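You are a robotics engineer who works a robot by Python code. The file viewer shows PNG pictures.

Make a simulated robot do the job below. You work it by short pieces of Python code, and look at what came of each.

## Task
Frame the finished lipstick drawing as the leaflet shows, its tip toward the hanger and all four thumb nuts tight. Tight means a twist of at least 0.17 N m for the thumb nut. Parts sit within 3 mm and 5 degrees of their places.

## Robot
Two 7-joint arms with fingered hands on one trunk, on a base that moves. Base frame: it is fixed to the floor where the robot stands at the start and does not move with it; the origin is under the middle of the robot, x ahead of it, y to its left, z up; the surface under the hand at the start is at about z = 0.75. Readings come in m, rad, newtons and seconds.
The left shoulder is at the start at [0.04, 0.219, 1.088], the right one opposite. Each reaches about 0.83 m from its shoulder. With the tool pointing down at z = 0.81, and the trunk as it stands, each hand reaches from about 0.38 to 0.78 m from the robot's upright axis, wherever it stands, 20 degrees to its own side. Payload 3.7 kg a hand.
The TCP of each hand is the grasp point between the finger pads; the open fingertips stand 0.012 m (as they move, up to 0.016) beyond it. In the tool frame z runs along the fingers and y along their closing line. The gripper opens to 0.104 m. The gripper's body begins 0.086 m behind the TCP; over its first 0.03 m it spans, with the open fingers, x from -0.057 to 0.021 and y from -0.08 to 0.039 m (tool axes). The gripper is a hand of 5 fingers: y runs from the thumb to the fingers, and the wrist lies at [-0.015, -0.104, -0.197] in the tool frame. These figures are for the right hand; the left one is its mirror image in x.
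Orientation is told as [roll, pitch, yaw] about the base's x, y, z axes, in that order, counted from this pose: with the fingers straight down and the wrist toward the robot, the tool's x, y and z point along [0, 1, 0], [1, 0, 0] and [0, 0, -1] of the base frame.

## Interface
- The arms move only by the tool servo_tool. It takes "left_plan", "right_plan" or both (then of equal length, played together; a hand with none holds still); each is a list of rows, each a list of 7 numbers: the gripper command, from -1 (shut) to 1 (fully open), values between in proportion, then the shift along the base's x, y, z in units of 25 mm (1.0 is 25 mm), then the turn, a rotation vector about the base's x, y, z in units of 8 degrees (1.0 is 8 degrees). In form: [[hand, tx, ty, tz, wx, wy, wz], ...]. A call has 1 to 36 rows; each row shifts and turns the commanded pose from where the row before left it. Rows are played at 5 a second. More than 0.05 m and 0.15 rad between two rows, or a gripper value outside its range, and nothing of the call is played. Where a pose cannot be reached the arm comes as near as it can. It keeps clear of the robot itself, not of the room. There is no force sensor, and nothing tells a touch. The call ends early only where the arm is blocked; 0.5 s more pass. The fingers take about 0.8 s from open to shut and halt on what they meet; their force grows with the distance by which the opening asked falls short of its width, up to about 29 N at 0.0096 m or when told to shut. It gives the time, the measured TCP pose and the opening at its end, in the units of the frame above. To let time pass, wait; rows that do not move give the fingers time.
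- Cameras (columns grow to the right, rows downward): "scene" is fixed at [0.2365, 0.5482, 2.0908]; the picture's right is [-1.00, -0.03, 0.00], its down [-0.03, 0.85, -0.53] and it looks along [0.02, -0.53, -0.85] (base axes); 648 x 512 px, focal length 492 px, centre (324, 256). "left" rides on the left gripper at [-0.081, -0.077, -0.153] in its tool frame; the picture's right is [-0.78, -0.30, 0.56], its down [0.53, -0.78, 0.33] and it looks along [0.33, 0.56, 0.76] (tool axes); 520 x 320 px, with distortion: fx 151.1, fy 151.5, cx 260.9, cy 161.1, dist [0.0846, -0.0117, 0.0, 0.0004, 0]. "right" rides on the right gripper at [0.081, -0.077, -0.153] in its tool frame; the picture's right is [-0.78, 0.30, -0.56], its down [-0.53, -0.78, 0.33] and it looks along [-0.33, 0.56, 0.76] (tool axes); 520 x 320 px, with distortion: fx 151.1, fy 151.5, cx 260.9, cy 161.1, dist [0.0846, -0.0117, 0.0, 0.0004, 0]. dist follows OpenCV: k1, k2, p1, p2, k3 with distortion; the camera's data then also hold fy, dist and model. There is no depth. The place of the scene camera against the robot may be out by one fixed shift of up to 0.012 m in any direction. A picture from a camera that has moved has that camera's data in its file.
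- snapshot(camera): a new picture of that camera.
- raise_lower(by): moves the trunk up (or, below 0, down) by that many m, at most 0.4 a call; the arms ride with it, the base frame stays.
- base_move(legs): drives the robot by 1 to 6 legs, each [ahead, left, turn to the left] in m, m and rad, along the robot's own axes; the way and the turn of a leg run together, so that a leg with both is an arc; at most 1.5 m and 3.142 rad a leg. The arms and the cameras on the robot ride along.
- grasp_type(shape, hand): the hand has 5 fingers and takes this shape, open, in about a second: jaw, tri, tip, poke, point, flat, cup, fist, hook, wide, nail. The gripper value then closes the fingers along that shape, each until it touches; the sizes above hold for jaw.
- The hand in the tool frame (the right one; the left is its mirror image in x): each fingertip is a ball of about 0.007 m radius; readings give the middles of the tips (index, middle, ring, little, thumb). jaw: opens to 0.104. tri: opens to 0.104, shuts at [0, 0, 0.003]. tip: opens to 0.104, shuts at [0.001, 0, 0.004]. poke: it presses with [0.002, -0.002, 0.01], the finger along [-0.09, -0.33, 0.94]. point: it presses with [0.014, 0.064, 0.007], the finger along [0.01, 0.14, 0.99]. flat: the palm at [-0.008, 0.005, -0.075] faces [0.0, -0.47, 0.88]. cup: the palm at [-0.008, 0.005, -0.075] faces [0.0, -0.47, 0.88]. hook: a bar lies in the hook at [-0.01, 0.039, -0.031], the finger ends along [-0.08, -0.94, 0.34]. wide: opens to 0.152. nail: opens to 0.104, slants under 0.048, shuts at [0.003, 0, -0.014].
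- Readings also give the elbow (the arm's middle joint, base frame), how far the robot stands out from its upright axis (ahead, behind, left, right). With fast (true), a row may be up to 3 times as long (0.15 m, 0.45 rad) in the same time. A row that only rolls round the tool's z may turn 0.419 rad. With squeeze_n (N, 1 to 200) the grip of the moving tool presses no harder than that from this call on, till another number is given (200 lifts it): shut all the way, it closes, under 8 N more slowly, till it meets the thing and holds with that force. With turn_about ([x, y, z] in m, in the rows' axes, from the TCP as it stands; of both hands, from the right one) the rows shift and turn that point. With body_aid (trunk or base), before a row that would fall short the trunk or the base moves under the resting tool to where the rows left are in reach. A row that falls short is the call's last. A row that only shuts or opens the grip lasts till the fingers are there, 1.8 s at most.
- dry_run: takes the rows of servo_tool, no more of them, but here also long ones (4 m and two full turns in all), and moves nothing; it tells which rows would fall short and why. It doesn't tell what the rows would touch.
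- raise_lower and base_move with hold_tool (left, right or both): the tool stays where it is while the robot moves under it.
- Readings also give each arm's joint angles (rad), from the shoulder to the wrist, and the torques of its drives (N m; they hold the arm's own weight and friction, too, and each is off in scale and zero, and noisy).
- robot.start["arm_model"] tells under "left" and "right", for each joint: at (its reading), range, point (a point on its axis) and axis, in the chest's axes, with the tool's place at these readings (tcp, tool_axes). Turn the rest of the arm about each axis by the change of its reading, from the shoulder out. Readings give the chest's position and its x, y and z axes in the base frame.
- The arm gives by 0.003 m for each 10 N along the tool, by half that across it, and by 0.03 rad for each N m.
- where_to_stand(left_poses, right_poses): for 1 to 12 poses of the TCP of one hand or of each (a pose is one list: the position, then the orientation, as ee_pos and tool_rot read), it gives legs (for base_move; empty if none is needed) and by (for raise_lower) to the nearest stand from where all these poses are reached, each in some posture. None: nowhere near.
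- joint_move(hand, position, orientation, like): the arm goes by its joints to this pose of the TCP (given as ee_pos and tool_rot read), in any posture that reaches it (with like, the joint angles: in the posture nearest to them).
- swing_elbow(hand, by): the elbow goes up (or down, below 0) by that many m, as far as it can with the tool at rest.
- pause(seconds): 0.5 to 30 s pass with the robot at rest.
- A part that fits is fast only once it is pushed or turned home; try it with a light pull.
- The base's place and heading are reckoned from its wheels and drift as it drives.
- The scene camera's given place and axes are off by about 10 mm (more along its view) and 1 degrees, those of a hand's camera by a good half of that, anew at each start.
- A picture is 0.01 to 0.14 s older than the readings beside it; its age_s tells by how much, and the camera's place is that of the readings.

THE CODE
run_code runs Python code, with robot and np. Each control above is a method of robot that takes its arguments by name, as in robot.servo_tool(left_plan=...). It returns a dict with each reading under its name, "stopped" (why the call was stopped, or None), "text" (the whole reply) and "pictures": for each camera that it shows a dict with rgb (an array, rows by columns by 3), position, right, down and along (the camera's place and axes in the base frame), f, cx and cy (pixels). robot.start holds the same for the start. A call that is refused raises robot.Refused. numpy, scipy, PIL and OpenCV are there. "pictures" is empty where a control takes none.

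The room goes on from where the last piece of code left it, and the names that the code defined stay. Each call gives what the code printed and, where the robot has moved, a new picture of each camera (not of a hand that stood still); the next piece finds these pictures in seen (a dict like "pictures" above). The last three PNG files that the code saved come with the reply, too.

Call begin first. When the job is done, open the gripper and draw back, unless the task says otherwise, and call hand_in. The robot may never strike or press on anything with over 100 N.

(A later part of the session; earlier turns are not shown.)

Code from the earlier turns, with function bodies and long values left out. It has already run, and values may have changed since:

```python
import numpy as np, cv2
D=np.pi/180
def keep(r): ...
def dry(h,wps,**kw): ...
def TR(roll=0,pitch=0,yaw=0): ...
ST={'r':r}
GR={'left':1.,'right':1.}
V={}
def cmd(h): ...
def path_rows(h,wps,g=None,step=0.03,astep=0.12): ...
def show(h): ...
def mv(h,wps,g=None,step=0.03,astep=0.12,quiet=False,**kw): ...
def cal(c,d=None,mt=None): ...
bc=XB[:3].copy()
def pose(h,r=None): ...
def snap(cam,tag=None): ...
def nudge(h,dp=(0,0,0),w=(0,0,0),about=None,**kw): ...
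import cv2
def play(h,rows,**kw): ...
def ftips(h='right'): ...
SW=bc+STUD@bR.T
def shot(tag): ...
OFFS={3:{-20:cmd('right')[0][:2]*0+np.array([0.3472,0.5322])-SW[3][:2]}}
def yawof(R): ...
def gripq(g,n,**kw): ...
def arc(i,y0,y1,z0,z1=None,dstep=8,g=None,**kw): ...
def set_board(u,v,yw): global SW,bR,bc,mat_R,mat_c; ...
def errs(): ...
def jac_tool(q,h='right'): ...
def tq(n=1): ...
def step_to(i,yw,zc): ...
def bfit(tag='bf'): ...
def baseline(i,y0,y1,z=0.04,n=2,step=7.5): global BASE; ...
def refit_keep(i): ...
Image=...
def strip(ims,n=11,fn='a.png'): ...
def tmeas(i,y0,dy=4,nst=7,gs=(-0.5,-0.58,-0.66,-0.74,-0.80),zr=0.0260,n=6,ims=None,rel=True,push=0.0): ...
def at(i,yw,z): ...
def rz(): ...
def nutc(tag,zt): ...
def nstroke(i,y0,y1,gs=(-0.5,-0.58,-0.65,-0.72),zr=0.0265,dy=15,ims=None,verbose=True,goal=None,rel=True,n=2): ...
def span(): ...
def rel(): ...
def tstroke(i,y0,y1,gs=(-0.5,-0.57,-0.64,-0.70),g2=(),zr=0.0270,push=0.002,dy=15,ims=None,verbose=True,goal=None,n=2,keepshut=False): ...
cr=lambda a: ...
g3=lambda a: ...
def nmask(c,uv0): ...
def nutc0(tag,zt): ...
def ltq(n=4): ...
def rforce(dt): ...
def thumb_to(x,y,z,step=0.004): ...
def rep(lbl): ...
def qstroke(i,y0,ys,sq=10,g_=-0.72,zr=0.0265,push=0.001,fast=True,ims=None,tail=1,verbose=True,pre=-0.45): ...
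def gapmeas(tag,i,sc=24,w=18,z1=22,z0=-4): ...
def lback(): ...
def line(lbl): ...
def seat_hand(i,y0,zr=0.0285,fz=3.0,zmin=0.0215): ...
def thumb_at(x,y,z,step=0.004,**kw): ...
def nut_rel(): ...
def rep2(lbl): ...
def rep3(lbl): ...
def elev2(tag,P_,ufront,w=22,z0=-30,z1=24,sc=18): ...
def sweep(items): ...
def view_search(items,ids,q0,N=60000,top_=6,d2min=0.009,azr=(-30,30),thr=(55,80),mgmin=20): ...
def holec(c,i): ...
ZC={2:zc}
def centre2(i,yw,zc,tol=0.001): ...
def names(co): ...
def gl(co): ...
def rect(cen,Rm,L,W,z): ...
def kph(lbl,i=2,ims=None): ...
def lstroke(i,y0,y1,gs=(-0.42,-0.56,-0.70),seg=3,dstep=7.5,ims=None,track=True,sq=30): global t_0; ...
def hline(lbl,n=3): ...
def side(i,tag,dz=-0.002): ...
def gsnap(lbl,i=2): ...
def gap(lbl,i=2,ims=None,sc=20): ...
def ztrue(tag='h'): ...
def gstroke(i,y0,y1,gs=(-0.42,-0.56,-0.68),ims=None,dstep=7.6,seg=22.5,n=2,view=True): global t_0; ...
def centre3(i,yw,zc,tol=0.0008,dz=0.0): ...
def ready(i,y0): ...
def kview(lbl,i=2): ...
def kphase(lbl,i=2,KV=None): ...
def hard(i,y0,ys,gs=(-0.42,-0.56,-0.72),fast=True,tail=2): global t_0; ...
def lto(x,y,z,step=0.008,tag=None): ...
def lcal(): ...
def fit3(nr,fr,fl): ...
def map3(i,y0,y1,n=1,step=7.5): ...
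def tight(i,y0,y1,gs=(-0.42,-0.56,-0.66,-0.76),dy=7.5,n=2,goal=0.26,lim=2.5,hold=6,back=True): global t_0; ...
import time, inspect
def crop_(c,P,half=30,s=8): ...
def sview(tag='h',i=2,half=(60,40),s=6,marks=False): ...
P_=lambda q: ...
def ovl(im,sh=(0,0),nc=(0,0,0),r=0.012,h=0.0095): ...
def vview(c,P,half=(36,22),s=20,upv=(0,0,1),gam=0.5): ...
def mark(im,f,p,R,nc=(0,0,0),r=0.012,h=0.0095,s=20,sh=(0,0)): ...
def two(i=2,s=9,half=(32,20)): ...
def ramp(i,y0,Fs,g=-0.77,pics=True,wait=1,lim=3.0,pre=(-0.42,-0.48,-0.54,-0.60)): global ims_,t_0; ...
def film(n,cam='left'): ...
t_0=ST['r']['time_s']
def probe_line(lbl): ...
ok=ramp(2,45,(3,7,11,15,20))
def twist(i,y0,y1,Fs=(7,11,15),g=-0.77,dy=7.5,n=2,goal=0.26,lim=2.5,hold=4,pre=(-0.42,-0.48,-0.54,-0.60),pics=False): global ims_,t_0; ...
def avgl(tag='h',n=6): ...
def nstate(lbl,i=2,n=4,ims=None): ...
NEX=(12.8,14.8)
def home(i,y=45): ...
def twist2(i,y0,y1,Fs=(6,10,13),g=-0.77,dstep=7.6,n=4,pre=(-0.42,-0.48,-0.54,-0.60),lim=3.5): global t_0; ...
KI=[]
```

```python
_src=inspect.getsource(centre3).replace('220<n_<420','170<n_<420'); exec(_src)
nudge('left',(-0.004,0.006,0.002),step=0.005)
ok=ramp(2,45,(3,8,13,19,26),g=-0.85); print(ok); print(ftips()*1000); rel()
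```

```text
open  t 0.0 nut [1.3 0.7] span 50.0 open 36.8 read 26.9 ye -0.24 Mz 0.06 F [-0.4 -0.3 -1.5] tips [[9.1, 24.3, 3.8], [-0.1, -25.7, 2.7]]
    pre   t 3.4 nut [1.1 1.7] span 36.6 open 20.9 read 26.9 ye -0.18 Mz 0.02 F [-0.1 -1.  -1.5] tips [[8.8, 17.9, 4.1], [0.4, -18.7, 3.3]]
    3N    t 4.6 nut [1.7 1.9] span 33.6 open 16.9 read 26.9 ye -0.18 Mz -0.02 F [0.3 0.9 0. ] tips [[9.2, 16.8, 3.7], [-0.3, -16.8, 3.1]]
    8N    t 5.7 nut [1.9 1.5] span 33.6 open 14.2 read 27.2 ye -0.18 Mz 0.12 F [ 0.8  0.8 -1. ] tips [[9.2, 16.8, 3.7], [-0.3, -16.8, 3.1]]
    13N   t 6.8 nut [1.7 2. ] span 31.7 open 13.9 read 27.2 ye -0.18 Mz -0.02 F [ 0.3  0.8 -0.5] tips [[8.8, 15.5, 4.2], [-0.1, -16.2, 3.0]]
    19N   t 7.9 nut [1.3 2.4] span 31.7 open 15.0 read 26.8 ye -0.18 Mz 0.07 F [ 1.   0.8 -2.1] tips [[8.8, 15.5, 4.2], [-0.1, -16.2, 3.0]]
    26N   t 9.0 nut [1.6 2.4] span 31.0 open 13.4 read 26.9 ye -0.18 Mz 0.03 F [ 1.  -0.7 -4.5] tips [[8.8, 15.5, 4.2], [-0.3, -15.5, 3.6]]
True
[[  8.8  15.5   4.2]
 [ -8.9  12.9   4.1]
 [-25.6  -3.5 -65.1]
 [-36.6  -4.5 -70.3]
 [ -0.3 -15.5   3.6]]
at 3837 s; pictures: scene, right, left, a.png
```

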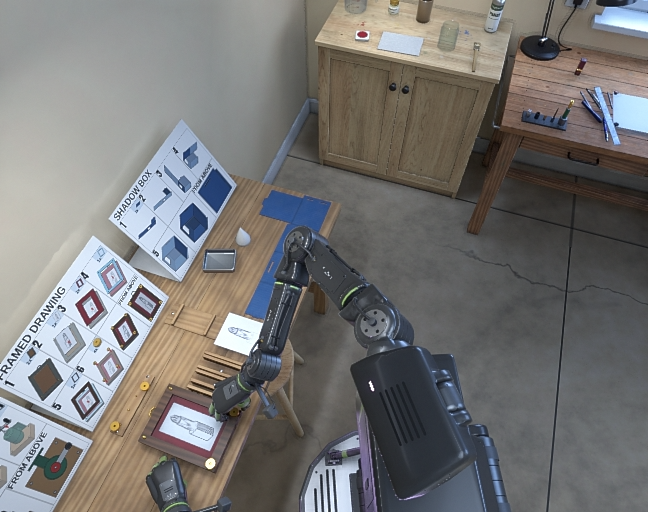

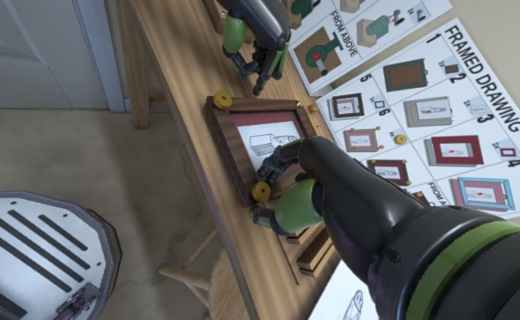

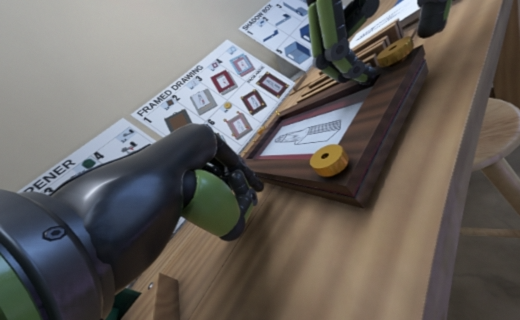

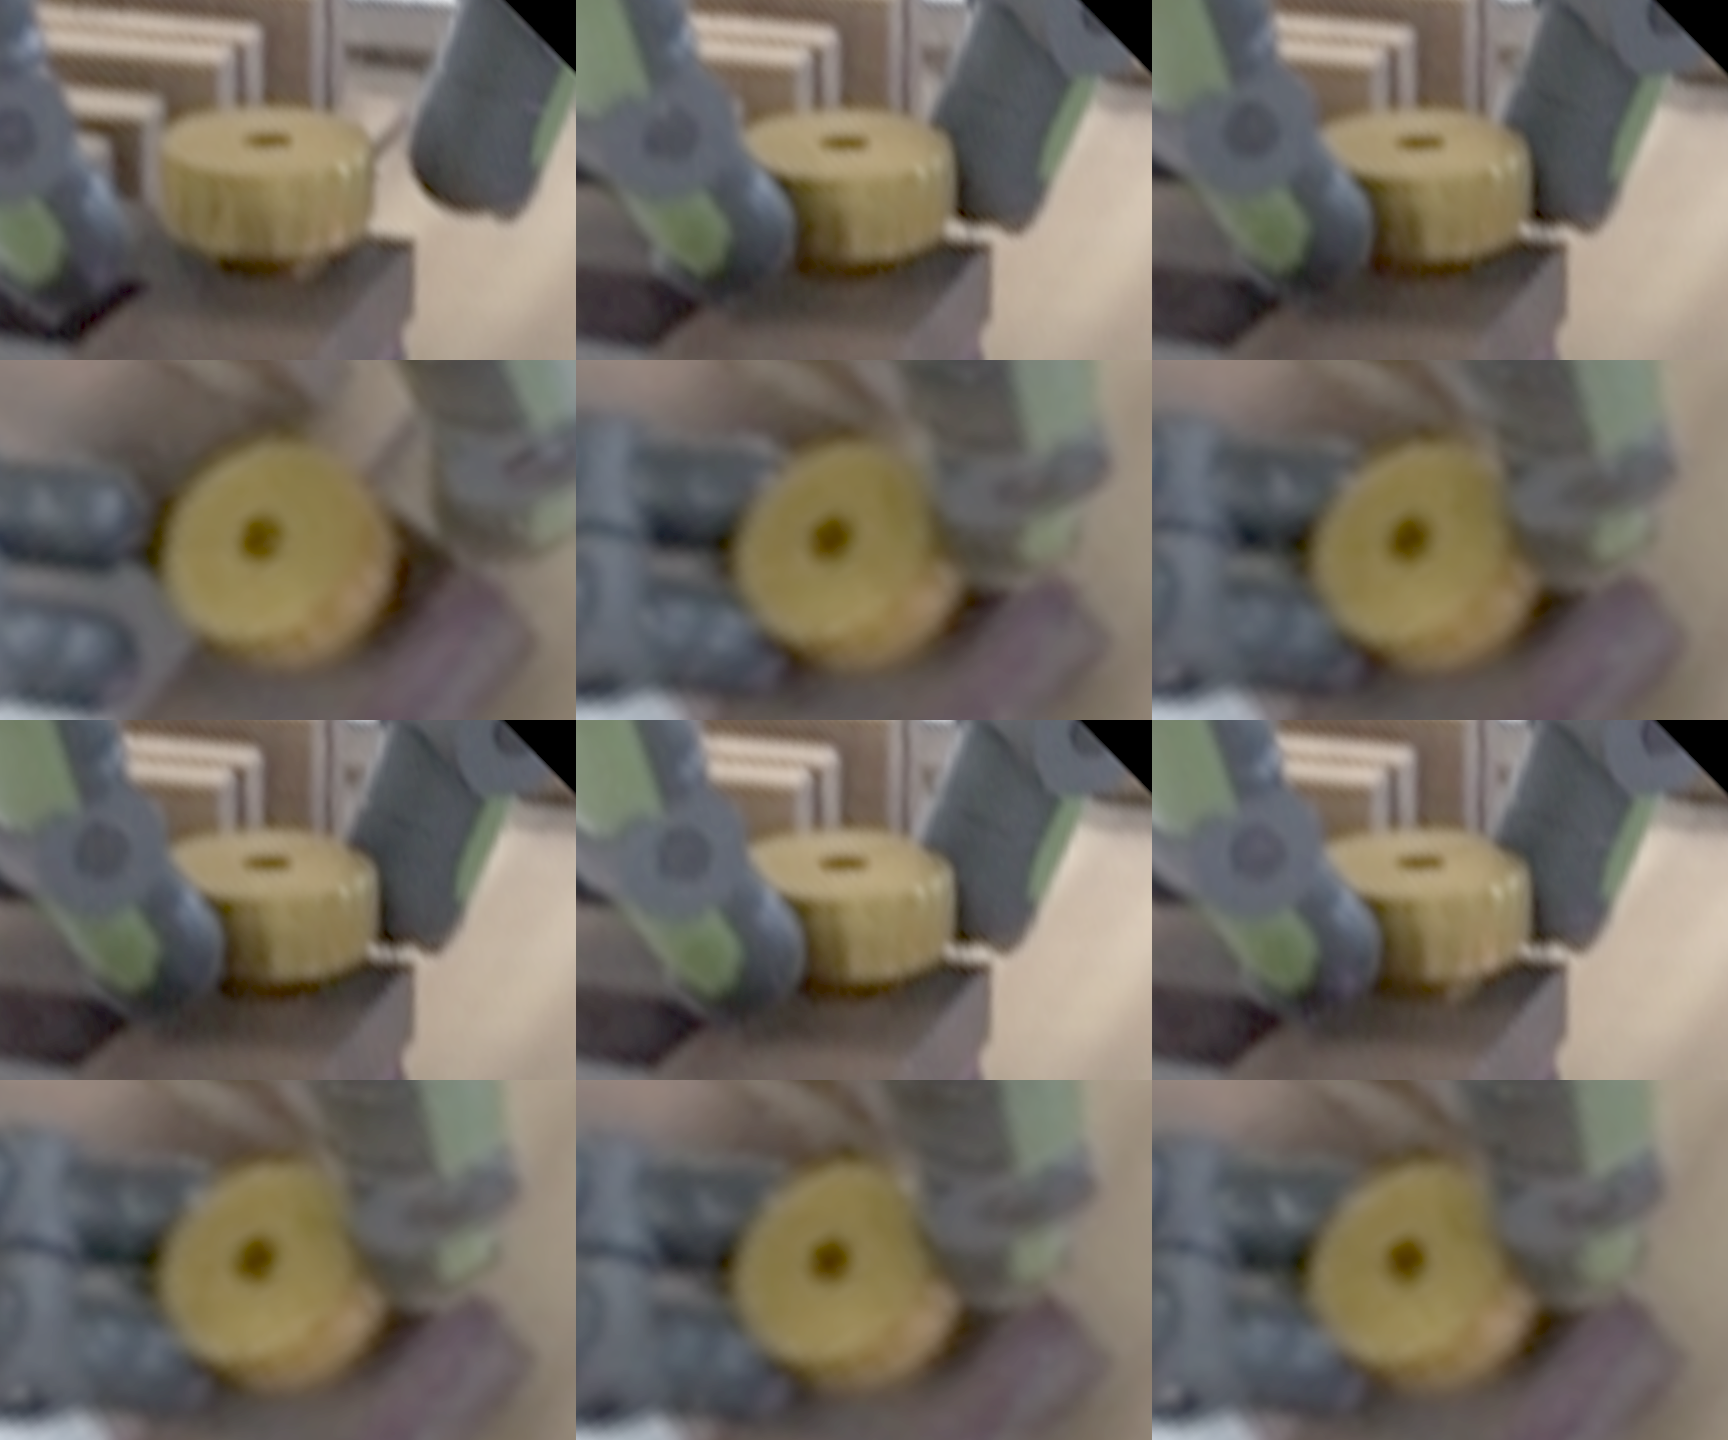

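```python
KI=[]; nstate('pre',ims=KI)
r_=twist(2,45,0,Fs=(8,16,26),g=-0.85,dy=7.5,n=2,goal=0.28,pre=(-0.45,-0.6)); home(2); nstate('post',ims=KI); strip(KI,2)
```

```text
pre     hole 21.06 13.77  height 11.25  phase   0.4(2.3)   5.0(1.7)   0.7(0.4)
    shut  t 4.7 nut [0.8 2.8] span 28.9 open 13.8 read 26.6 ye -0.18 Mz 0.05 F [ 0.  -1.1 -2.3] tips [[10.0, 14.0, 3.5], [0.4, -14.9, 3.4]]
      bend  9.7    y38   t 5.9 nut [1.3 1.7] span 29.4 open 14.4 read 27.1 ye -0.24 Mz 0.08 F [-2.5  0.2 -0.8] tips [[8.0, 13.7, 4.4], [-1.7, -15.7, 2.5]]
      bend 12.4    y30   t 7.8 nut [2.6 2.5] span 30.6 open 13.7 read 28.3 ye 0.10 Mz 0.10 F [2.  0.2 1. ] tips [[10.4, 15.5, 4.4], [-2.0, -15.1, 1.8]]
      bend  9.2    y22   t 9.5 nut [4.8 1.4] span 30.9 open 14.1 read 27.1 ye 0.21 Mz 0.15 F [-1.5  1.2 -0.3] tips [[8.9, 15.0, 4.3], [-0.6, -15.9, 3.5]]
    open  t 12.0 nut [4.8 1.3] span 50.7 open 36.9 read 28.1 ye -0.19 Mz -0.03 F [-0.1 -0.9 -1.2] tips [[8.9, 24.9, 4.6], [-0.1, -25.8, 3.6]]
drift [0.08 0.1  0.15]
   post    hole 21.90 14.40  height 11.30  phase  -2.9(1.5)   0.7(1.5)   7.7(0.3)
at 3854 s; pictures: scene, right, a.png
```

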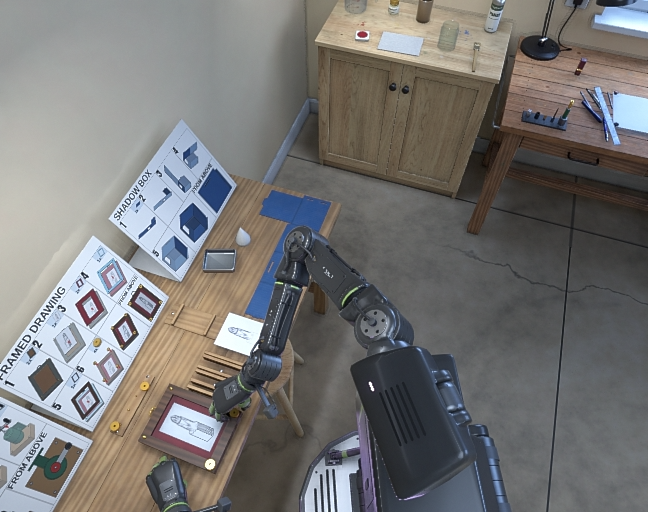

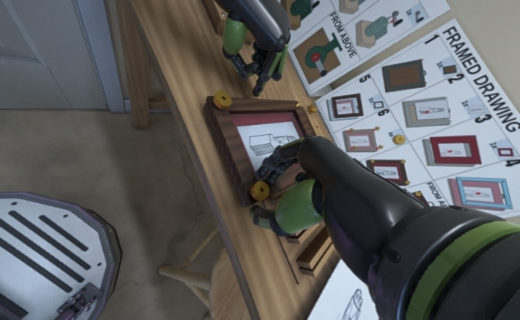

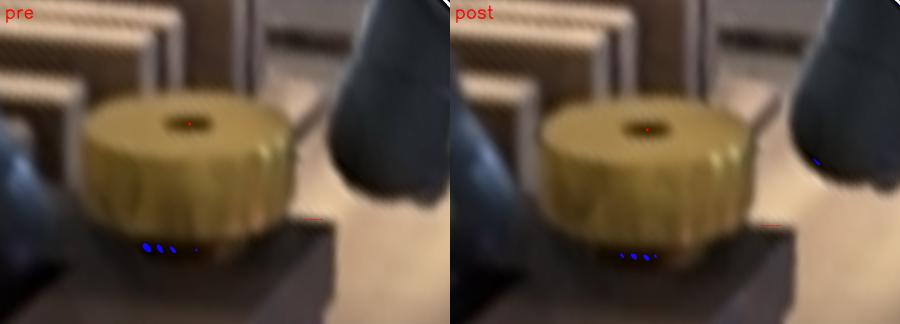

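```python
NPX=np.array([-0.5,1.5]); KI=[]
def twist2(i,y0,y1,Fs=(8,16,26),g=-0.85,dstep=7.6,n=4,pre=(-0.45,-0.6),lim=6):
    global t_0
    n0=ready(i,y0); t_0=ST['r']['time_s']; z0=rz()
    for g_ in pre: gripq(g_,1,squeeze_n=3)
    for F_ in Fs: gripq(g,1,squeeze_n=F_)
    n1,_=hline('shut',1); why='end'; M=[]
    if np.hypot(*(n1-n0))>3.5 or rz()>z0+0.0035: why='badgrip'
    else:
        n0=n1; k=int(np.ceil(abs(y1-y0)/dstep)); rows=path_rows('right',[at(i,y0+(y1-y0)*j/k,ZC[i]) for j in range(1,k+1)],GR['right'],0.03,0.445); play('right',rows,**({'fast':True} if dstep>8.4 else {}))
        for j in range(n):
            if j: keep(robot.pause(seconds=0.5))
            F=ftips()*1000; print('   mid',np.round(F[1],1),end=''); n1,mz=hline('end',1); M.append(mz)
            if np.hypot(*(n1-n0))>lim or rz()>z0+0.0035 or ST['r']['stopped']: why='drift'; break
    rel(); print('  ',why,np.round(M,2),'mean %.3f'%np.mean(M) if M else ''); return why,M
r_=twist2(2,45,7.5); home(2); nstate('post',ims=KI); strip(KI,2)
```

```text
shut  t 5.6 nut [0.6 3.1] span 28.8 open 14.4 read 26.4 ye -0.18 Mz 0.09 F [-1.2  1.6 -2.3] tips [[9.3, 14.0, 4.5], [0.3, -14.8, 3.7]]
   mid [-8.6 12.   3.9]    end   t 7.1 nut [1.9 1.4] span 29.3 open 13.3 read 26.1 ye 0.19 Mz 0.15 F [-0.  -1.  -3.4] tips [[9.3, 14.0, 4.5], [-4.6, -15.3, 2.2]]
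   mid [-9.1 12.5  3.1]    end   t 7.6 nut [3.9 1.8] span 29.4 open 13.3 read 26.3 ye 0.02 Mz 0.19 F [ 0.9  0.7 -2.8] tips [[10.8, 14.4, 3.5], [-2.9, -15.0, 2.6]]
   mid [-8.3 11.2  3.3]    end   t 8.1 nut [4.3 1.6] span 29.8 open 13.3 read 26.4 ye 0.08 Mz 0.18 F [ 1.6  1.5 -1.9] tips [[8.9, 15.0, 4.0], [-0.6, -14.8, 2.9]]
   mid [-8.3 11.2  3.3]    end   t 8.6 nut [4.8 1.3] span 29.8 open 13.3 read 26.3 ye 0.20 Mz 0.28 F [ 0.5  2.  -1.7] tips [[8.9, 15.0, 4.0], [-0.6, -14.8, 2.9]]
   end [0.15 0.19 0.18 0.28] mean 0.203
   post    hole 21.92 15.01  height 11.30  phase  -0.9(0.3)   8.7(1.8)   5.2(0.2)
at 3871 s; pictures: scene, a.png
```

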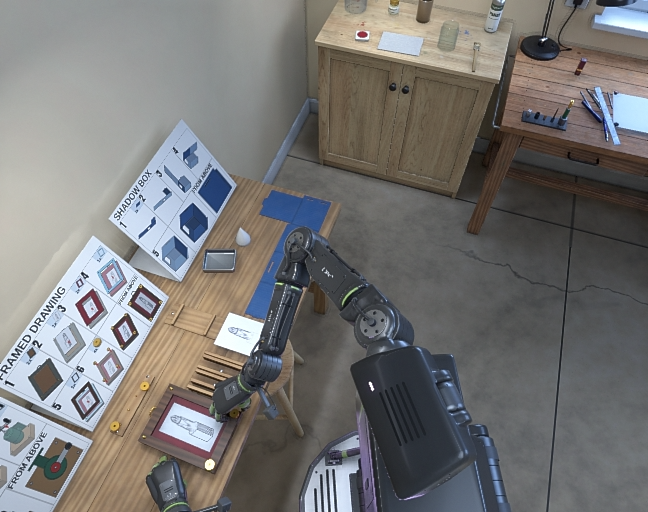

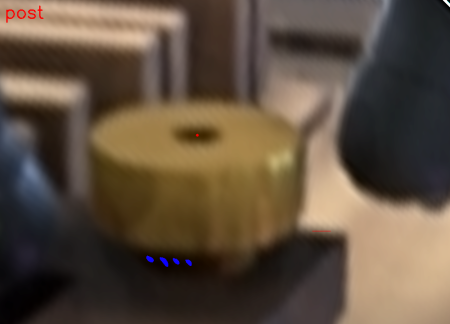

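```python
KI=[]; NPX=np.array([-1.0,1.5])
for k in range(2):
    r_=twist2(2,45,0,Fs=(8,16,30),g=-0.95,n=7,lim=7); home(2); nstate('u%d'%k,ims=KI)
    if r_[0]!='end': break
strip(KI,2)
```

```text
shut  t 5.6 nut [-1.6  3.7] span 28.0 open 15.4 read 27.1 ye -0.00 Mz 0.02 F [-0.6 -0.5 -3.8] tips [[7.8, 14.1, 2.9], [1.0, -13.9, 1.8]]
   mid [-9.8 -1.1 -4.7]    end   t 7.4 nut [ -3.1 -18.8] span 4.6 open 11.4 read 27.7 ye -0.56 Mz 0.09 F [-1.1 -3.5 -0.8] tips [[7.5, 8.7, 1.4], [9.2, 4.1, -5.6]]
   drift [0.09] mean 0.094
code458:7: RuntimeWarning: invalid value encountered in scalar divide
  w=np.maximum(d-0.3*d[hy,hx],0)*(np.abs(yy-hy)<1.6*s)*(np.abs(xx-hx)<4*s); hx=(w*xx).sum()/w.sum(); hy=(w*yy).sum()/w.sum()
Traceback (most recent call last):
  File "code464", line 3, in <module>
    r_=twist2(2,45,0,Fs=(8,16,30),g=-0.95,n=7,lim=7); home(2); nstate('u%d'%k,ims=KI)
                                                               ~~~~~~^^^^^^^^^^^^^^^^
  File "code458", line 12, in nstate
    x0=int(hx+NEX[0]*s); x1=int(hx+NEX[1]*s); prof=im[:,x0:x1].mean((1,2)); gq=-np.gradient(prof); k=np.abs(np.arange(len(prof))-hy-11*s)<3*s; y_=np.argmax(gq*k); ww=np.maximum(gq-0.3*gq[y_],0)*(np.abs(np.arange(len(prof))-y_)<1.2*s); ye=(ww*np.arange(len(prof))).sum()/ww.sum()
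ValueError: cannot convert float NaN to integer
at 3889 s; pictures: scene
```

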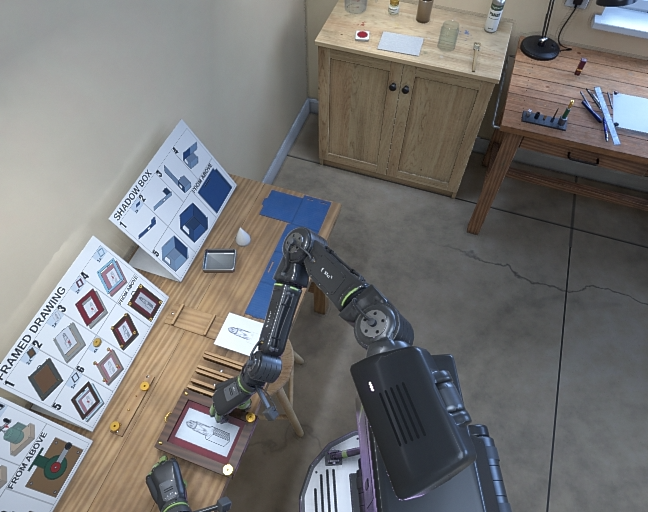

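```python
nudge('right',(0,0,0.05),step=0.008); shot('h'); snap('scene','s'); im=np.asarray(V['s']['rgb'])[340:512,70:290]; Image.fromarray(im).resize((220*6,172*6),Image.BICUBIC).save('/tmp/a.png'); Image.fromarray(np.asarray(V['hl']['rgb'])).resize((1040,640),Image.BICUBIC).save('/tmp/b.png')
```

```text
at 3890 s; pictures: scene, right, a.png, b.png
```

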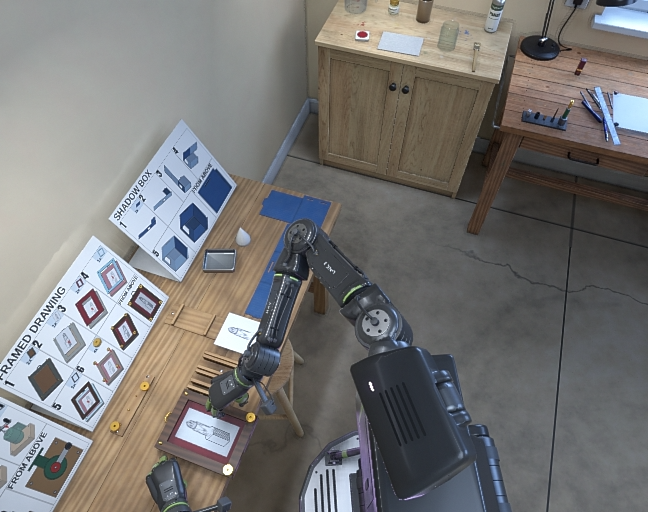

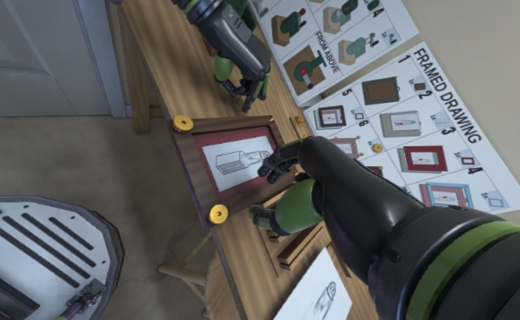

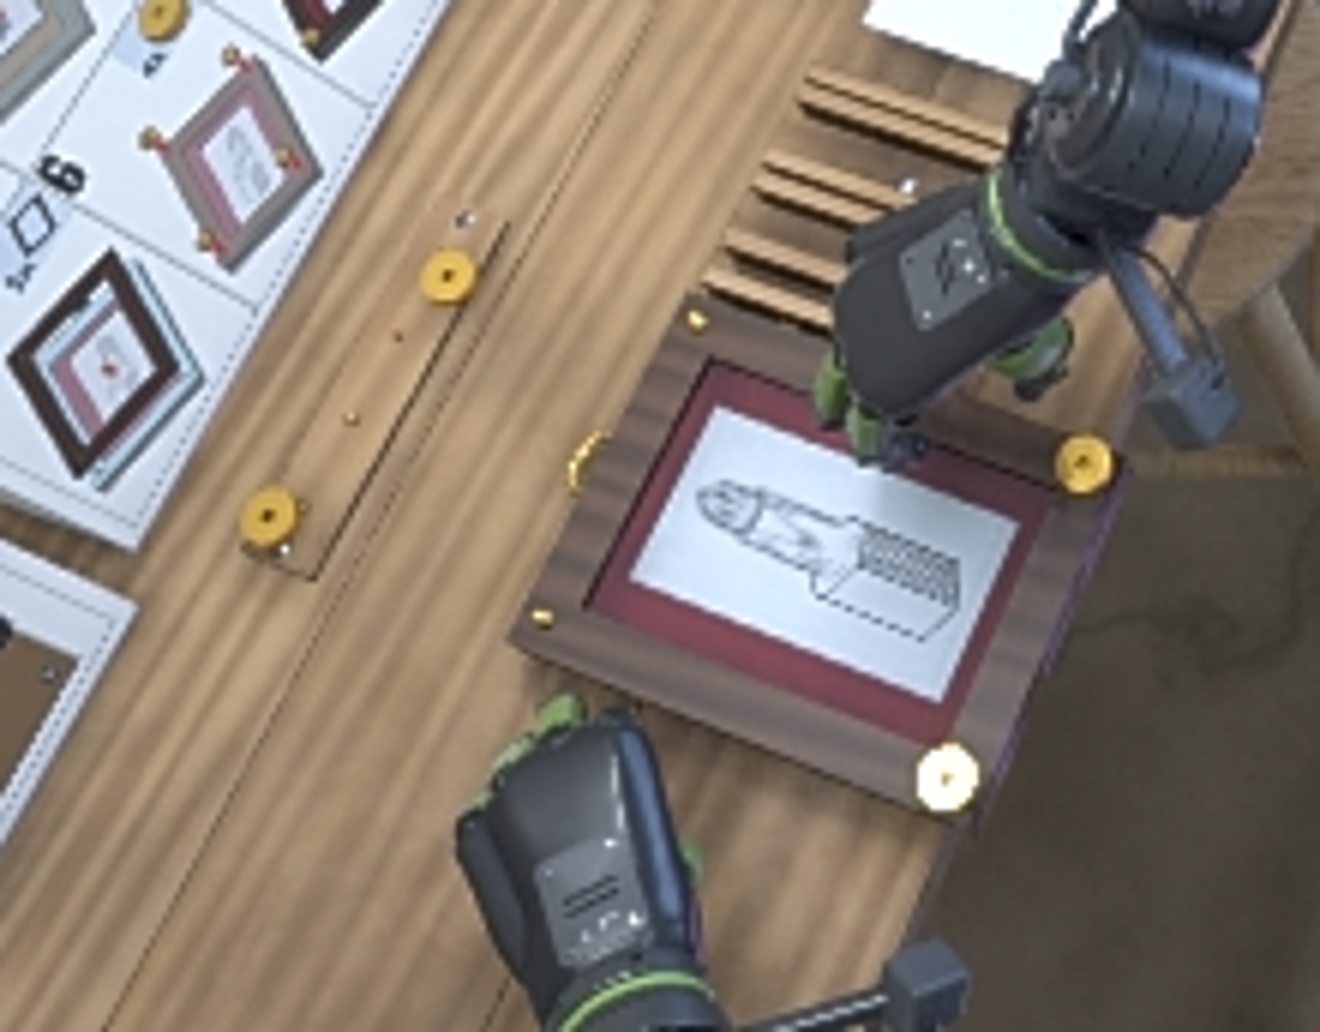

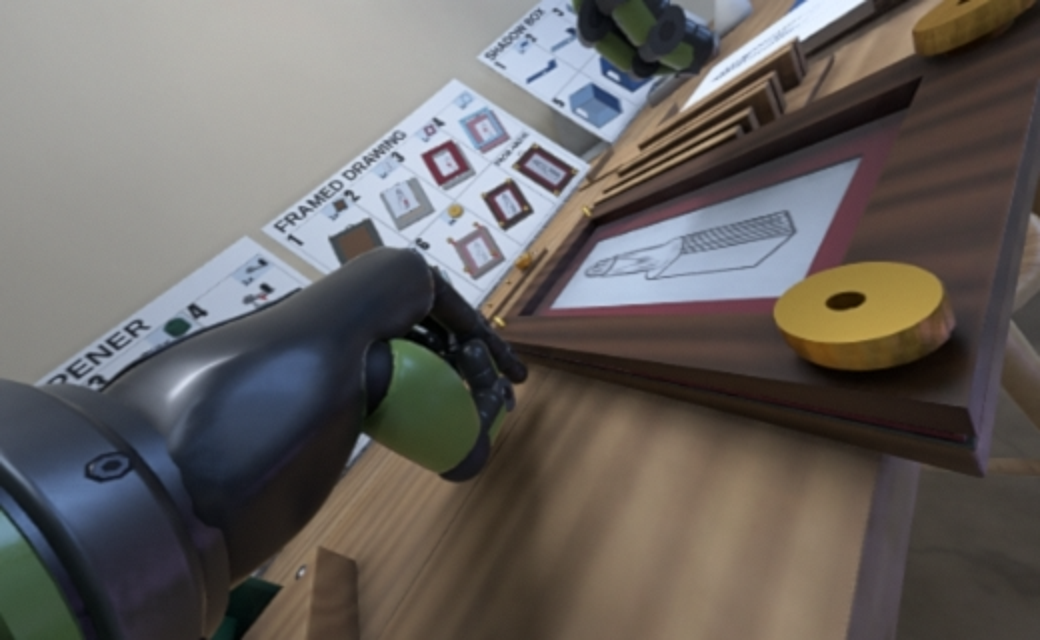

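```python
oldSW=SW.copy(); fit3((1084,462),(696,320),(541,616)); print(bc,SW)
c=cal('bfl'); im1,f=vview(c,SW[3]+[0.02,0.012,-0.003],half=(50,28),s=12,gam=0.6); Image.fromarray(im1).save('/tmp/a.png')
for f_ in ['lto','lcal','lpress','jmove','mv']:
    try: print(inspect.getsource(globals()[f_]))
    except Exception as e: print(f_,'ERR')
show('right'); show('left')
```

```text
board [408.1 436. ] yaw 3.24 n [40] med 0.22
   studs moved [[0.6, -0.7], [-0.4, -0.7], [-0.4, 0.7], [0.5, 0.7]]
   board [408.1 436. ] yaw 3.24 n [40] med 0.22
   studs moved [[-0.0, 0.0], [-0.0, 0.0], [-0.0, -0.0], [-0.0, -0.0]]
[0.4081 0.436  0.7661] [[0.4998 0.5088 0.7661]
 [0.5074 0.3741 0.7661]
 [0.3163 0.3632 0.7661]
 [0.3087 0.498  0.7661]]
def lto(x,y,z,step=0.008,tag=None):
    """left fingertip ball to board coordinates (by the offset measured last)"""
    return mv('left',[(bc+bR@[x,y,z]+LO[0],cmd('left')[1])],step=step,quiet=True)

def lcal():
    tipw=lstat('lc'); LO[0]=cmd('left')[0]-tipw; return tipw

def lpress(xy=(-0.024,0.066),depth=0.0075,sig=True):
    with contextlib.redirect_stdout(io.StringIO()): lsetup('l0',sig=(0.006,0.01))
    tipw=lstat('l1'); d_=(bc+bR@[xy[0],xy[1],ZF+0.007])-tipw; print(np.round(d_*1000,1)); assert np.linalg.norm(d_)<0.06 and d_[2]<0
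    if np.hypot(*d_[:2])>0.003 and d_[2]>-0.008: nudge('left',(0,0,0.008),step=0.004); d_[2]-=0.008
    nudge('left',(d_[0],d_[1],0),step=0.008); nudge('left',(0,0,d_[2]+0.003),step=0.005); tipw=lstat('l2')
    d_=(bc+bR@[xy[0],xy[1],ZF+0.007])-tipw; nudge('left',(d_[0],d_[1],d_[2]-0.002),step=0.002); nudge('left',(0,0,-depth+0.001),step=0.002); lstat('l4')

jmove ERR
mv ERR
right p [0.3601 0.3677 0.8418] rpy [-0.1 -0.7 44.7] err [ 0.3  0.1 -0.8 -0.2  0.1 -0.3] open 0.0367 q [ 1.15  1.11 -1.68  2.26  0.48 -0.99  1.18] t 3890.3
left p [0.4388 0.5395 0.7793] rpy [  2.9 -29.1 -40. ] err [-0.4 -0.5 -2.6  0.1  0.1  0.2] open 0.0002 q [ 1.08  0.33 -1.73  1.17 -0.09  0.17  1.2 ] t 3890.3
at 3890 s; pictures: a.png
```

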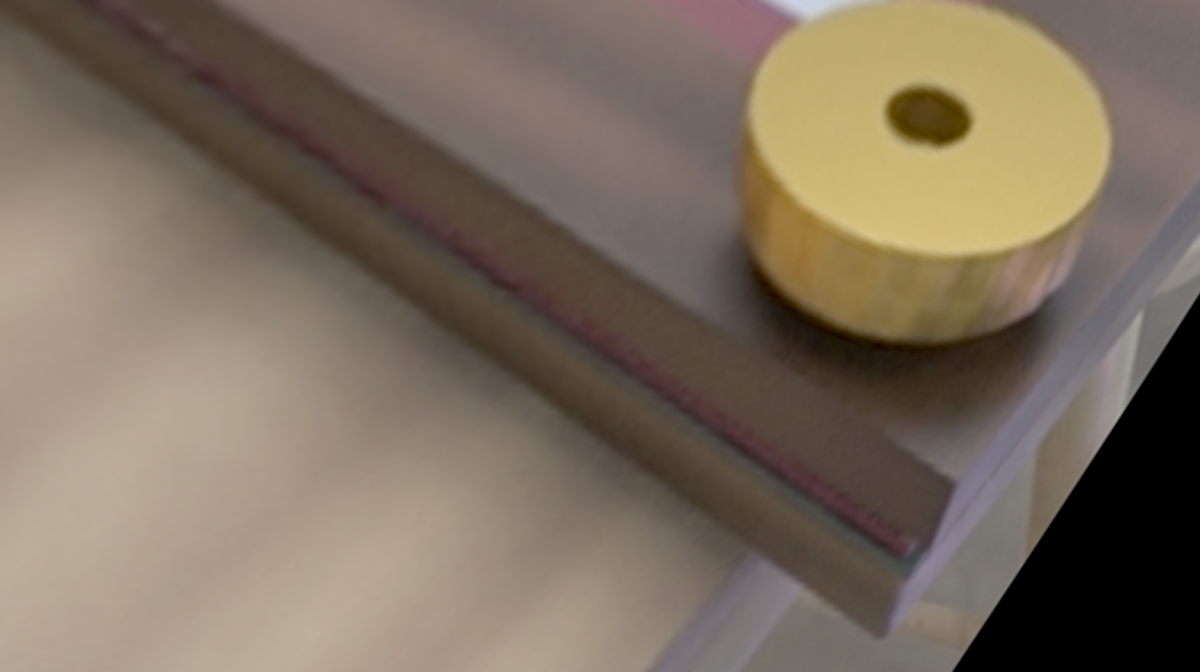

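```python
for yw in (45,60,30):
    Rq=TR(0,0,yw); wps=[(np.array([0.34,0.40,0.85]),Rq),(np.array([0.262,0.428,0.85]),Rq),(np.array([0.262,0.428,bc[2]+0.009]),Rq),(np.array([0.335,0.432,bc[2]+0.009]),Rq)]
    print(yw); r=dry('right',wps); print(r if isinstance(r,str) else '')
```

```text
45
every row is in reach
right fingertips at the last pose, as now bent (base frame): [[0.491, 0.299, 0.771], [0.497, 0.283, 0.772], [0.474, 0.255, 0.831], [0.477, 0.245, 0.838], [0.446, 0.271, 0.773]]
60
every row is in reach
right fingertips at the last pose, as now bent (base frame): [[0.485, 0.304, 0.772], [0.495, 0.289, 0.772], [0.48, 0.257, 0.831], [0.486, 0.248, 0.838], [0.45, 0.265, 0.773]]
30
every row is in reach
right fingertips at the last pose, as now bent (base frame): [[0.494, 0.294, 0.772], [0.496, 0.276, 0.772], [0.467, 0.256, 0.831], [0.467, 0.245, 0.838], [0.444, 0.277, 0.773]]
at 3890 s; pictures: scene
```

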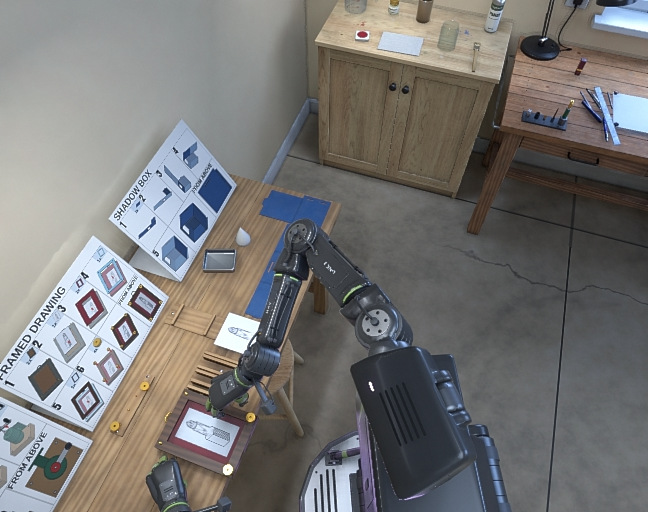

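```python
nudge('left',(0,0.005,0.03),step=0.01); gripq(-0.85,1,squeeze_n=3); Rq=TR(0,0,60)
mv('right',[(np.array([0.34,0.40,0.85]),Rq),(np.array([0.262,0.425,0.85]),Rq)],step=0.02,quiet=True); mv('right',[(np.array([0.262,0.425,bc[2]+0.010]),Rq)],step=0.012,quiet=True); show('right'); T0_=tq(2)
def rF(n=2):
    J=jac_tool(np.array(ST['r']['right_joint angles']))[:,:3]; sg=np.array([0.8,0.8,0.6,0.6,0.12,0.12,0.07]); return pose('right')[1]@np.linalg.lstsq(J/sg[:,None],(tq(n)-T0_)/sg,rcond=None)[0]
for u_ in (0.278,0.288,0.298):
    mv('right',[(np.array([u_,0.426,bc[2]+0.010]),Rq)],step=0.003,quiet=True); F_=rF(); print(u_,np.round(F_,1),np.round(errs()[0],1))
    if np.linalg.norm(F_)>18: break
bfit()
```

```text
right p [0.263  0.4268 0.7761] rpy [-0.1 -0.2 59.7] err [ 1.   1.8 -0.   0.1 -0.1 -0.3] open 0.0075 q [ 0.98  0.84 -1.8   2.22  0.21 -1.02  1.21] t 3897.1
0.278 [ 2.1 -2.8 -7.3] [-1.3  4.   5. ]
0.288 [ 8.  -4.2 -8.9] [-5.4  4.   5.3]
0.298 [ 9.  -5.1 -8. ] [-5.6  5.7  5.6]
   board [416.8 435.7] yaw 5.21 n [33] med 0.1
   studs moved [[6.2, 2.8], [10.8, 3.1], [11.3, -3.4], [6.6, -3.7]]
at 3903 s; pictures: scene, right, left
```

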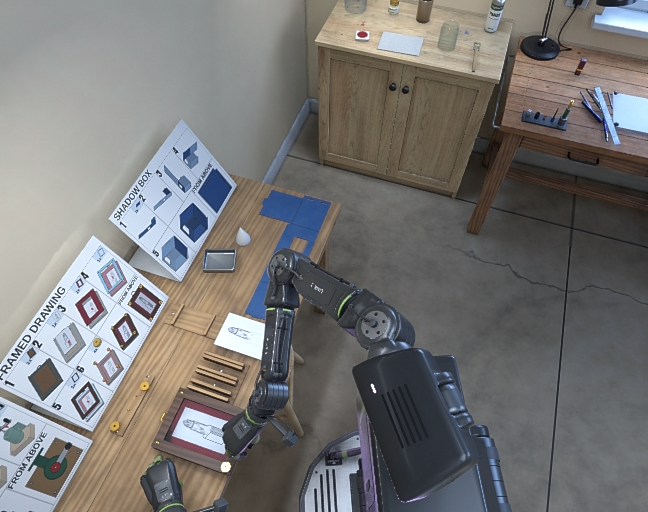

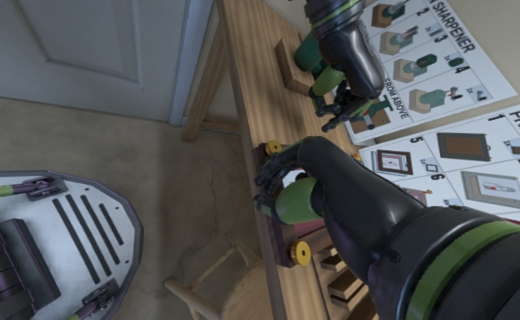

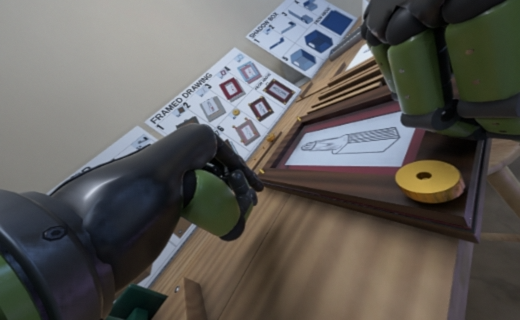

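```python
for u_,v_ in ((0.311,0.428),(0.324,0.430),(0.337,0.431)):
    mv('right',[(np.array([u_,v_,bc[2]+0.010]),Rq)],step=0.003,quiet=True); F_=rF(); print(u_,np.round(F_,1),np.round(errs()[0],1))
    if np.linalg.norm(F_)>22: break
nudge('right',(-0.018,0,0),step=0.006); nudge('right',(0,0,0.06),step=0.012); mv('right',[(np.array([0.33,0.34,0.86]),TR(0,0,45))],step=0.02,quiet=True)
set_board(0.4168+0.037,0.438,np.radians(4.5)); bfit(); bfit()
```

```text
0.311 [ 4.2 -4.4 -8. ] [-3.5  5.8  6.1]
0.324 [ 4.1 -3.6 -8.9] [-2.8  6.1  6. ]
0.337 [ 9.5 -4.  -6.7] [-4.4  4.6  5.6]
   board [456.7 443.1] yaw 7.50 n [46] med 0.2
   studs moved [[-1.1, 9.7], [5.9, 10.5], [7.0, 0.5], [-0.1, -0.2]]
   board [456.7 443.1] yaw 7.49 n [46] med 0.2
   studs moved [[0.0, -0.0], [-0.0, -0.0], [-0.0, 0.0], [0.0, 0.0]]
at 3912 s; pictures: scene, right
```

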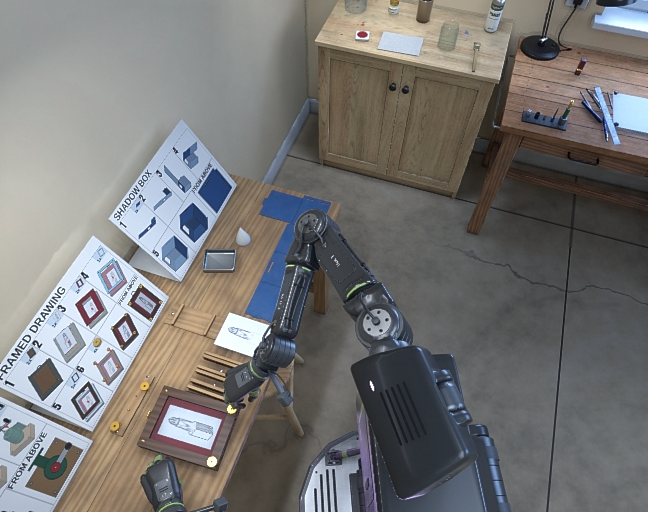

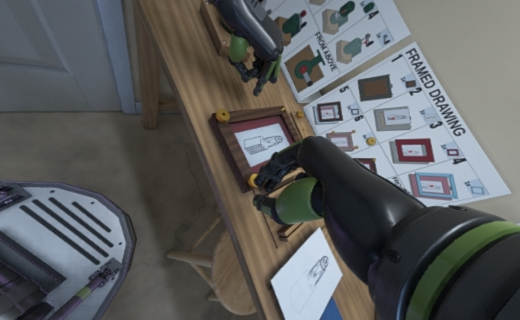

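```python
nudge('left',(-0.004,0.012,-0.02),step=0.01); gripq(-0.3,1); NPX=np.array([1.0,1.5])
OFFS[2]={float(y_):np.array([0.0005,-0.003]) for y_ in np.arange(45,-0.1,-7.5)}
mv('right',[at(2,45,0.06)],step=0.012,quiet=True); ready(2,45); step_to(2,45,0.033); step_to(2,45,0.04); baseline(2,45,0,n=2); arc(2,0,52.5,0.04); step_to(2,45,0.04); step_to(2,45,0.032); map3(2,45,0,2)
def twist3(i,y0,y1,Fs=(12,23),g=-0.85,dstep=7.6,n=5,pre=(-0.45,-0.6),lim=5,quiet=False):
    global t_0
    n0=ready(i,y0); t_0=ST['r']['time_s']; z0=rz()
    for g_ in pre: gripq(g_,1,squeeze_n=3)
    for F_ in Fs: gripq(g,1,squeeze_n=F_)
    n1,_=hline('shut',1); why='end'; M=[]; F=ftips()*1000
    if np.hypot(*(n1-n0))>3.5 or rz()>z0+0.0035 or F[4,0]-(n1[0]-1.0)>2.2: why='badgrip'
    else:
        k=int(np.ceil(abs(y1-y0)/dstep)); rows=path_rows('right',[at(i,y0+(y1-y0)*j/k,ZC[i]) for j in range(1,k+1)],GR['right'],0.03,0.445); play('right',rows,**({'fast':True} if dstep>8.4 else {}))
        for j in range(n):
            if j: keep(robot.pause(seconds=0.5))
            F=ftips()*1000; print('   mid',np.round(F[1,:2],1),end=''); n1,mz=hline('end',1); M.append(mz)
            if np.hypot(*(n1-n0))>lim or rz()>z0+0.0035 or ST['r']['stopped'] or F[4,0]-(n1[0]-1.0)>3.5: why='drift'; break
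    if np.hypot(*(n1-n0))>9 or F[0,1]-F[4,1]<20: why='lost'; nudge('right',(0,0,0.025),step=0.01)
    rel(); print('  ',why,np.round(M,2),'mean %.3f'%np.mean(M) if M else ''); return why,M
home(2); KI=[]; nstate('pre',ims=KI); r_=twist3(2,45,15)
if r_[0]!='lost': home(2); nstate('post',ims=KI)
strip(KI,2)
```

```text
baseline sd [0.403 0.379 0.218 0.309 0.063 0.051 0.047]
e [[-0.6, -1.1, -1.3, -1.3, -1.2, -1.3, -1.5], [0.6, 0.3, 0.5, -0.1, 0.1, 0.6, -0.1]] read [27.3, 26.1, 25.9, 25.9, 25.7, 26.2, 26.3]
e [[0.2, -0.1, 0.8, 0.1, 0.7, 0.9, 0.7], [-0.4, 0.1, -0.1, -0.7, -1.2, -1.1, -1.0]] read [26.5, 26.3, 26.4, 26.9, 26.3, 25.0, 26.2]
{45.0: [1.4, -4.2], 37.5: [1.4, -4.1], 30.0: [1.1, -4.4], 22.5: [1.2, -4.7], 15.0: [1.2, -4.9], 7.5: [1.3, -5.0], 0.0: [1.3, -4.9]}
   pre     hole 21.12 13.86  height 10.54  phase  -2.4(0.1)  -6.7(0.5)   6.7(0.6)
    shut  t 4.0 nut [1.9 2.8] span 30.8 open 16.7 read 26.9 ye -0.12 Mz 0.02 F [-0.4  2.8 -0.7] tips [[8.4, 15.8, 3.8], [-0.7, -15.0, 2.2]]
   mid [-9.4 11.7]    end   t 5.2 nut [2.4 1.8] span 28.2 open 14.5 read 25.6 ye -0.03 Mz 0.19 F [1.9 3.2 0.7] tips [[10.4, 14.2, 3.3], [-4.8, -14.0, 2.0]]
   mid [-9.4 11.7]    end   t 5.7 nut [2.4 1.8] span 29.5 open 14.7 read 25.5 ye -0.03 Mz 0.09 F [ 2.1  2.8 -0.8] tips [[10.3, 14.7, 3.4], [-4.1, -14.8, 2.0]]
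   mid [-9.4 11.7]    end   t 6.2 nut [3.6 2.1] span 29.8 open 14.6 read 25.6 ye 0.09 Mz 0.17 F [2.6 3.6 1.1] tips [[7.1, 15.9, 3.9], [-3.0, -13.9, 2.1]]
   mid [-9.4 11.7]    end   t 6.7 nut [4.6 2.2] span 29.6 open 14.5 read 25.7 ye 0.20 Mz 0.19 F [3.  2.7 0.1] tips [[7.1, 15.9, 3.9], [-2.4, -13.7, 2.1]]
   mid [-8.9 10.1]    end   t 7.2 nut [5.4 2.1] span 30.6 open 14.0 read 25.7 ye 0.20 Mz 0.23 F [2.8 2.8 0.2] tips [[9.3, 15.9, 4.6], [-1.3, -14.7, 1.3]]
   end [0.19 0.09 0.17 0.19 0.23] mean 0.174
   post    hole 18.85 14.68  height 10.43  phase   5.4(1.0)  -9.3(1.0)   8.1(0.4)
at 3974 s; pictures: scene, right, left, a.png
```

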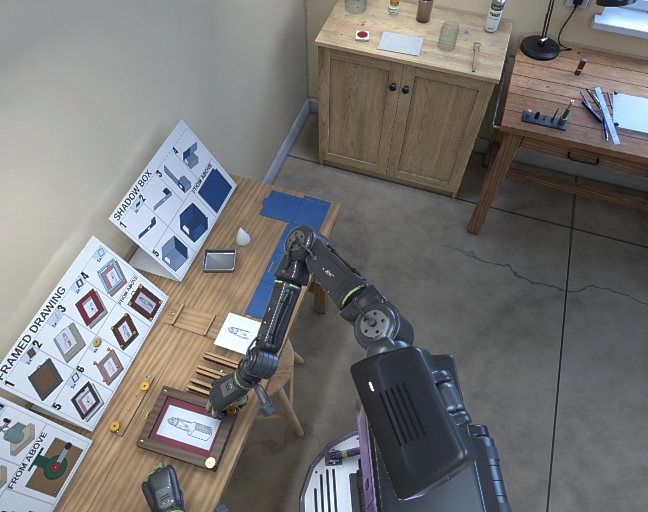

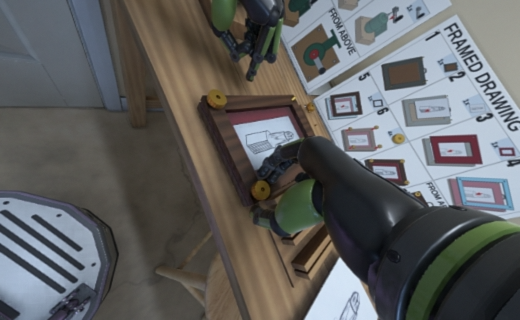

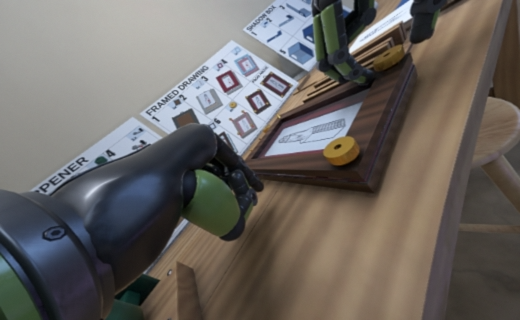

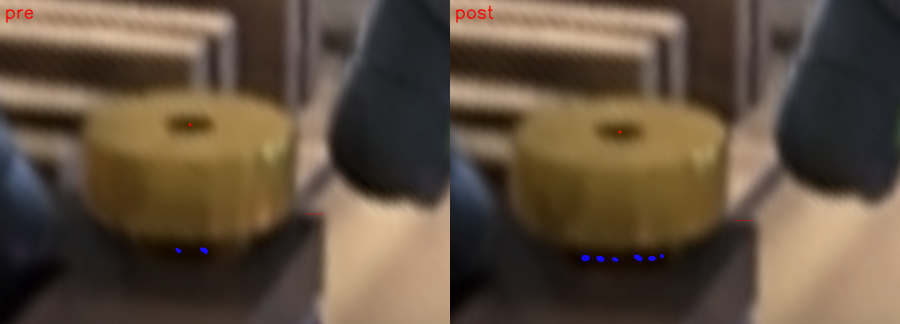

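```python
KI=[]
for F_ in (16,16):
    r_=twist3(2,45,0,Fs=(9,F_),n=5)
    if r_[0]=='lost': break
    home(2); nstate('F%d'%F_,ims=KI)
if KI: strip(KI,2)
```

```text
shut  t 3.4 nut [0.6 2.7] span 30.9 open 15.6 read 26.7 ye -0.23 Mz 0.01 F [-0.5  2.1  0.4] tips [[8.9, 14.9, 4.1], [0.5, -16.0, 3.2]]
   mid [-8.8 13.4]    end   t 5.1 nut [2.6 1.8] span 29.4 open 15.4 read 25.7 ye -0.21 Mz 0.23 F [1.3 2.  0.8] tips [[10.8, 15.4, 3.5], [-3.8, -14.0, 2.7]]
   mid [-9.4 12.4]    end   t 5.6 nut [3.4 2. ] span 26.9 open 14.6 read 25.8 ye -0.22 Mz 0.18 F [3.8 3.2 3.2] tips [[9.8, 14.3, 3.4], [-2.0, -12.6, 2.0]]
   mid [-10.    9.2]    end   t 6.2 nut [3.6 4.6] span 23.9 open 11.5 read 26.2 ye -0.56 Mz -0.01 F [0.9 2.5 1. ] tips [[7.7, 12.5, 4.1], [4.1, -11.4, 2.3]]
   mid [-10.    9.2]    end   t 6.7 nut [3.4 5.1] span 23.4 open 12.2 read 26.1 ye -0.56 Mz 0.02 F [1.6 2.  0.4] tips [[9.0, 12.0, 4.6], [4.1, -11.4, 2.3]]
   drift [ 0.23  0.18 -0.01  0.02] mean 0.103
   F16     hole 18.04 14.52  height 10.06  phase  -7.0(0.5)   0.4(1.1)   6.9(1.1)
    shut  t 3.8 nut [0.9 2.8] span 31.7 open 19.2 read 26.1 ye -0.00 Mz 0.00 F [-0.9  2.4 -1.3] tips [[7.6, 16.5, 3.9], [-0.1, -15.2, 2.9]]
   mid [-9.2 17.2]    end   t 5.4 nut [-1.3  3.4] span 26.5 open 16.3 read 27.2 ye 0.08 Mz 0.33 F [-2.9  1.6  0.5] tips [[9.1, 12.7, 3.4], [-5.6, -13.8, 2.0]]
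   mid [-9.8 17.7]    end   t 5.9 nut [-1.1  3.9] span 28.0 open 17.7 read 27.2 ye 0.08 Mz 0.12 F [-5.8  0.7 -0.8] tips [[10.2, 14.3, 2.7], [-0.6, -13.7, 1.7]]
   mid [-9.8 17.1]    end   t 6.4 nut [-3.6  6.3] span 25.2 open 18.4 read 27.1 ye -0.15 Mz 0.21 F [-5.2 -1.  -1.4] tips [[9.1, 13.3, 3.5], [5.9, -11.9, 1.8]]
   drift [0.33 0.12 0.21] mean 0.222
   F16     hole 17.67 13.65  height 10.04  phase   0.0(1.1)   5.4(1.3)   6.8(1.1)
at 4002 s; pictures: scene, a.png
```

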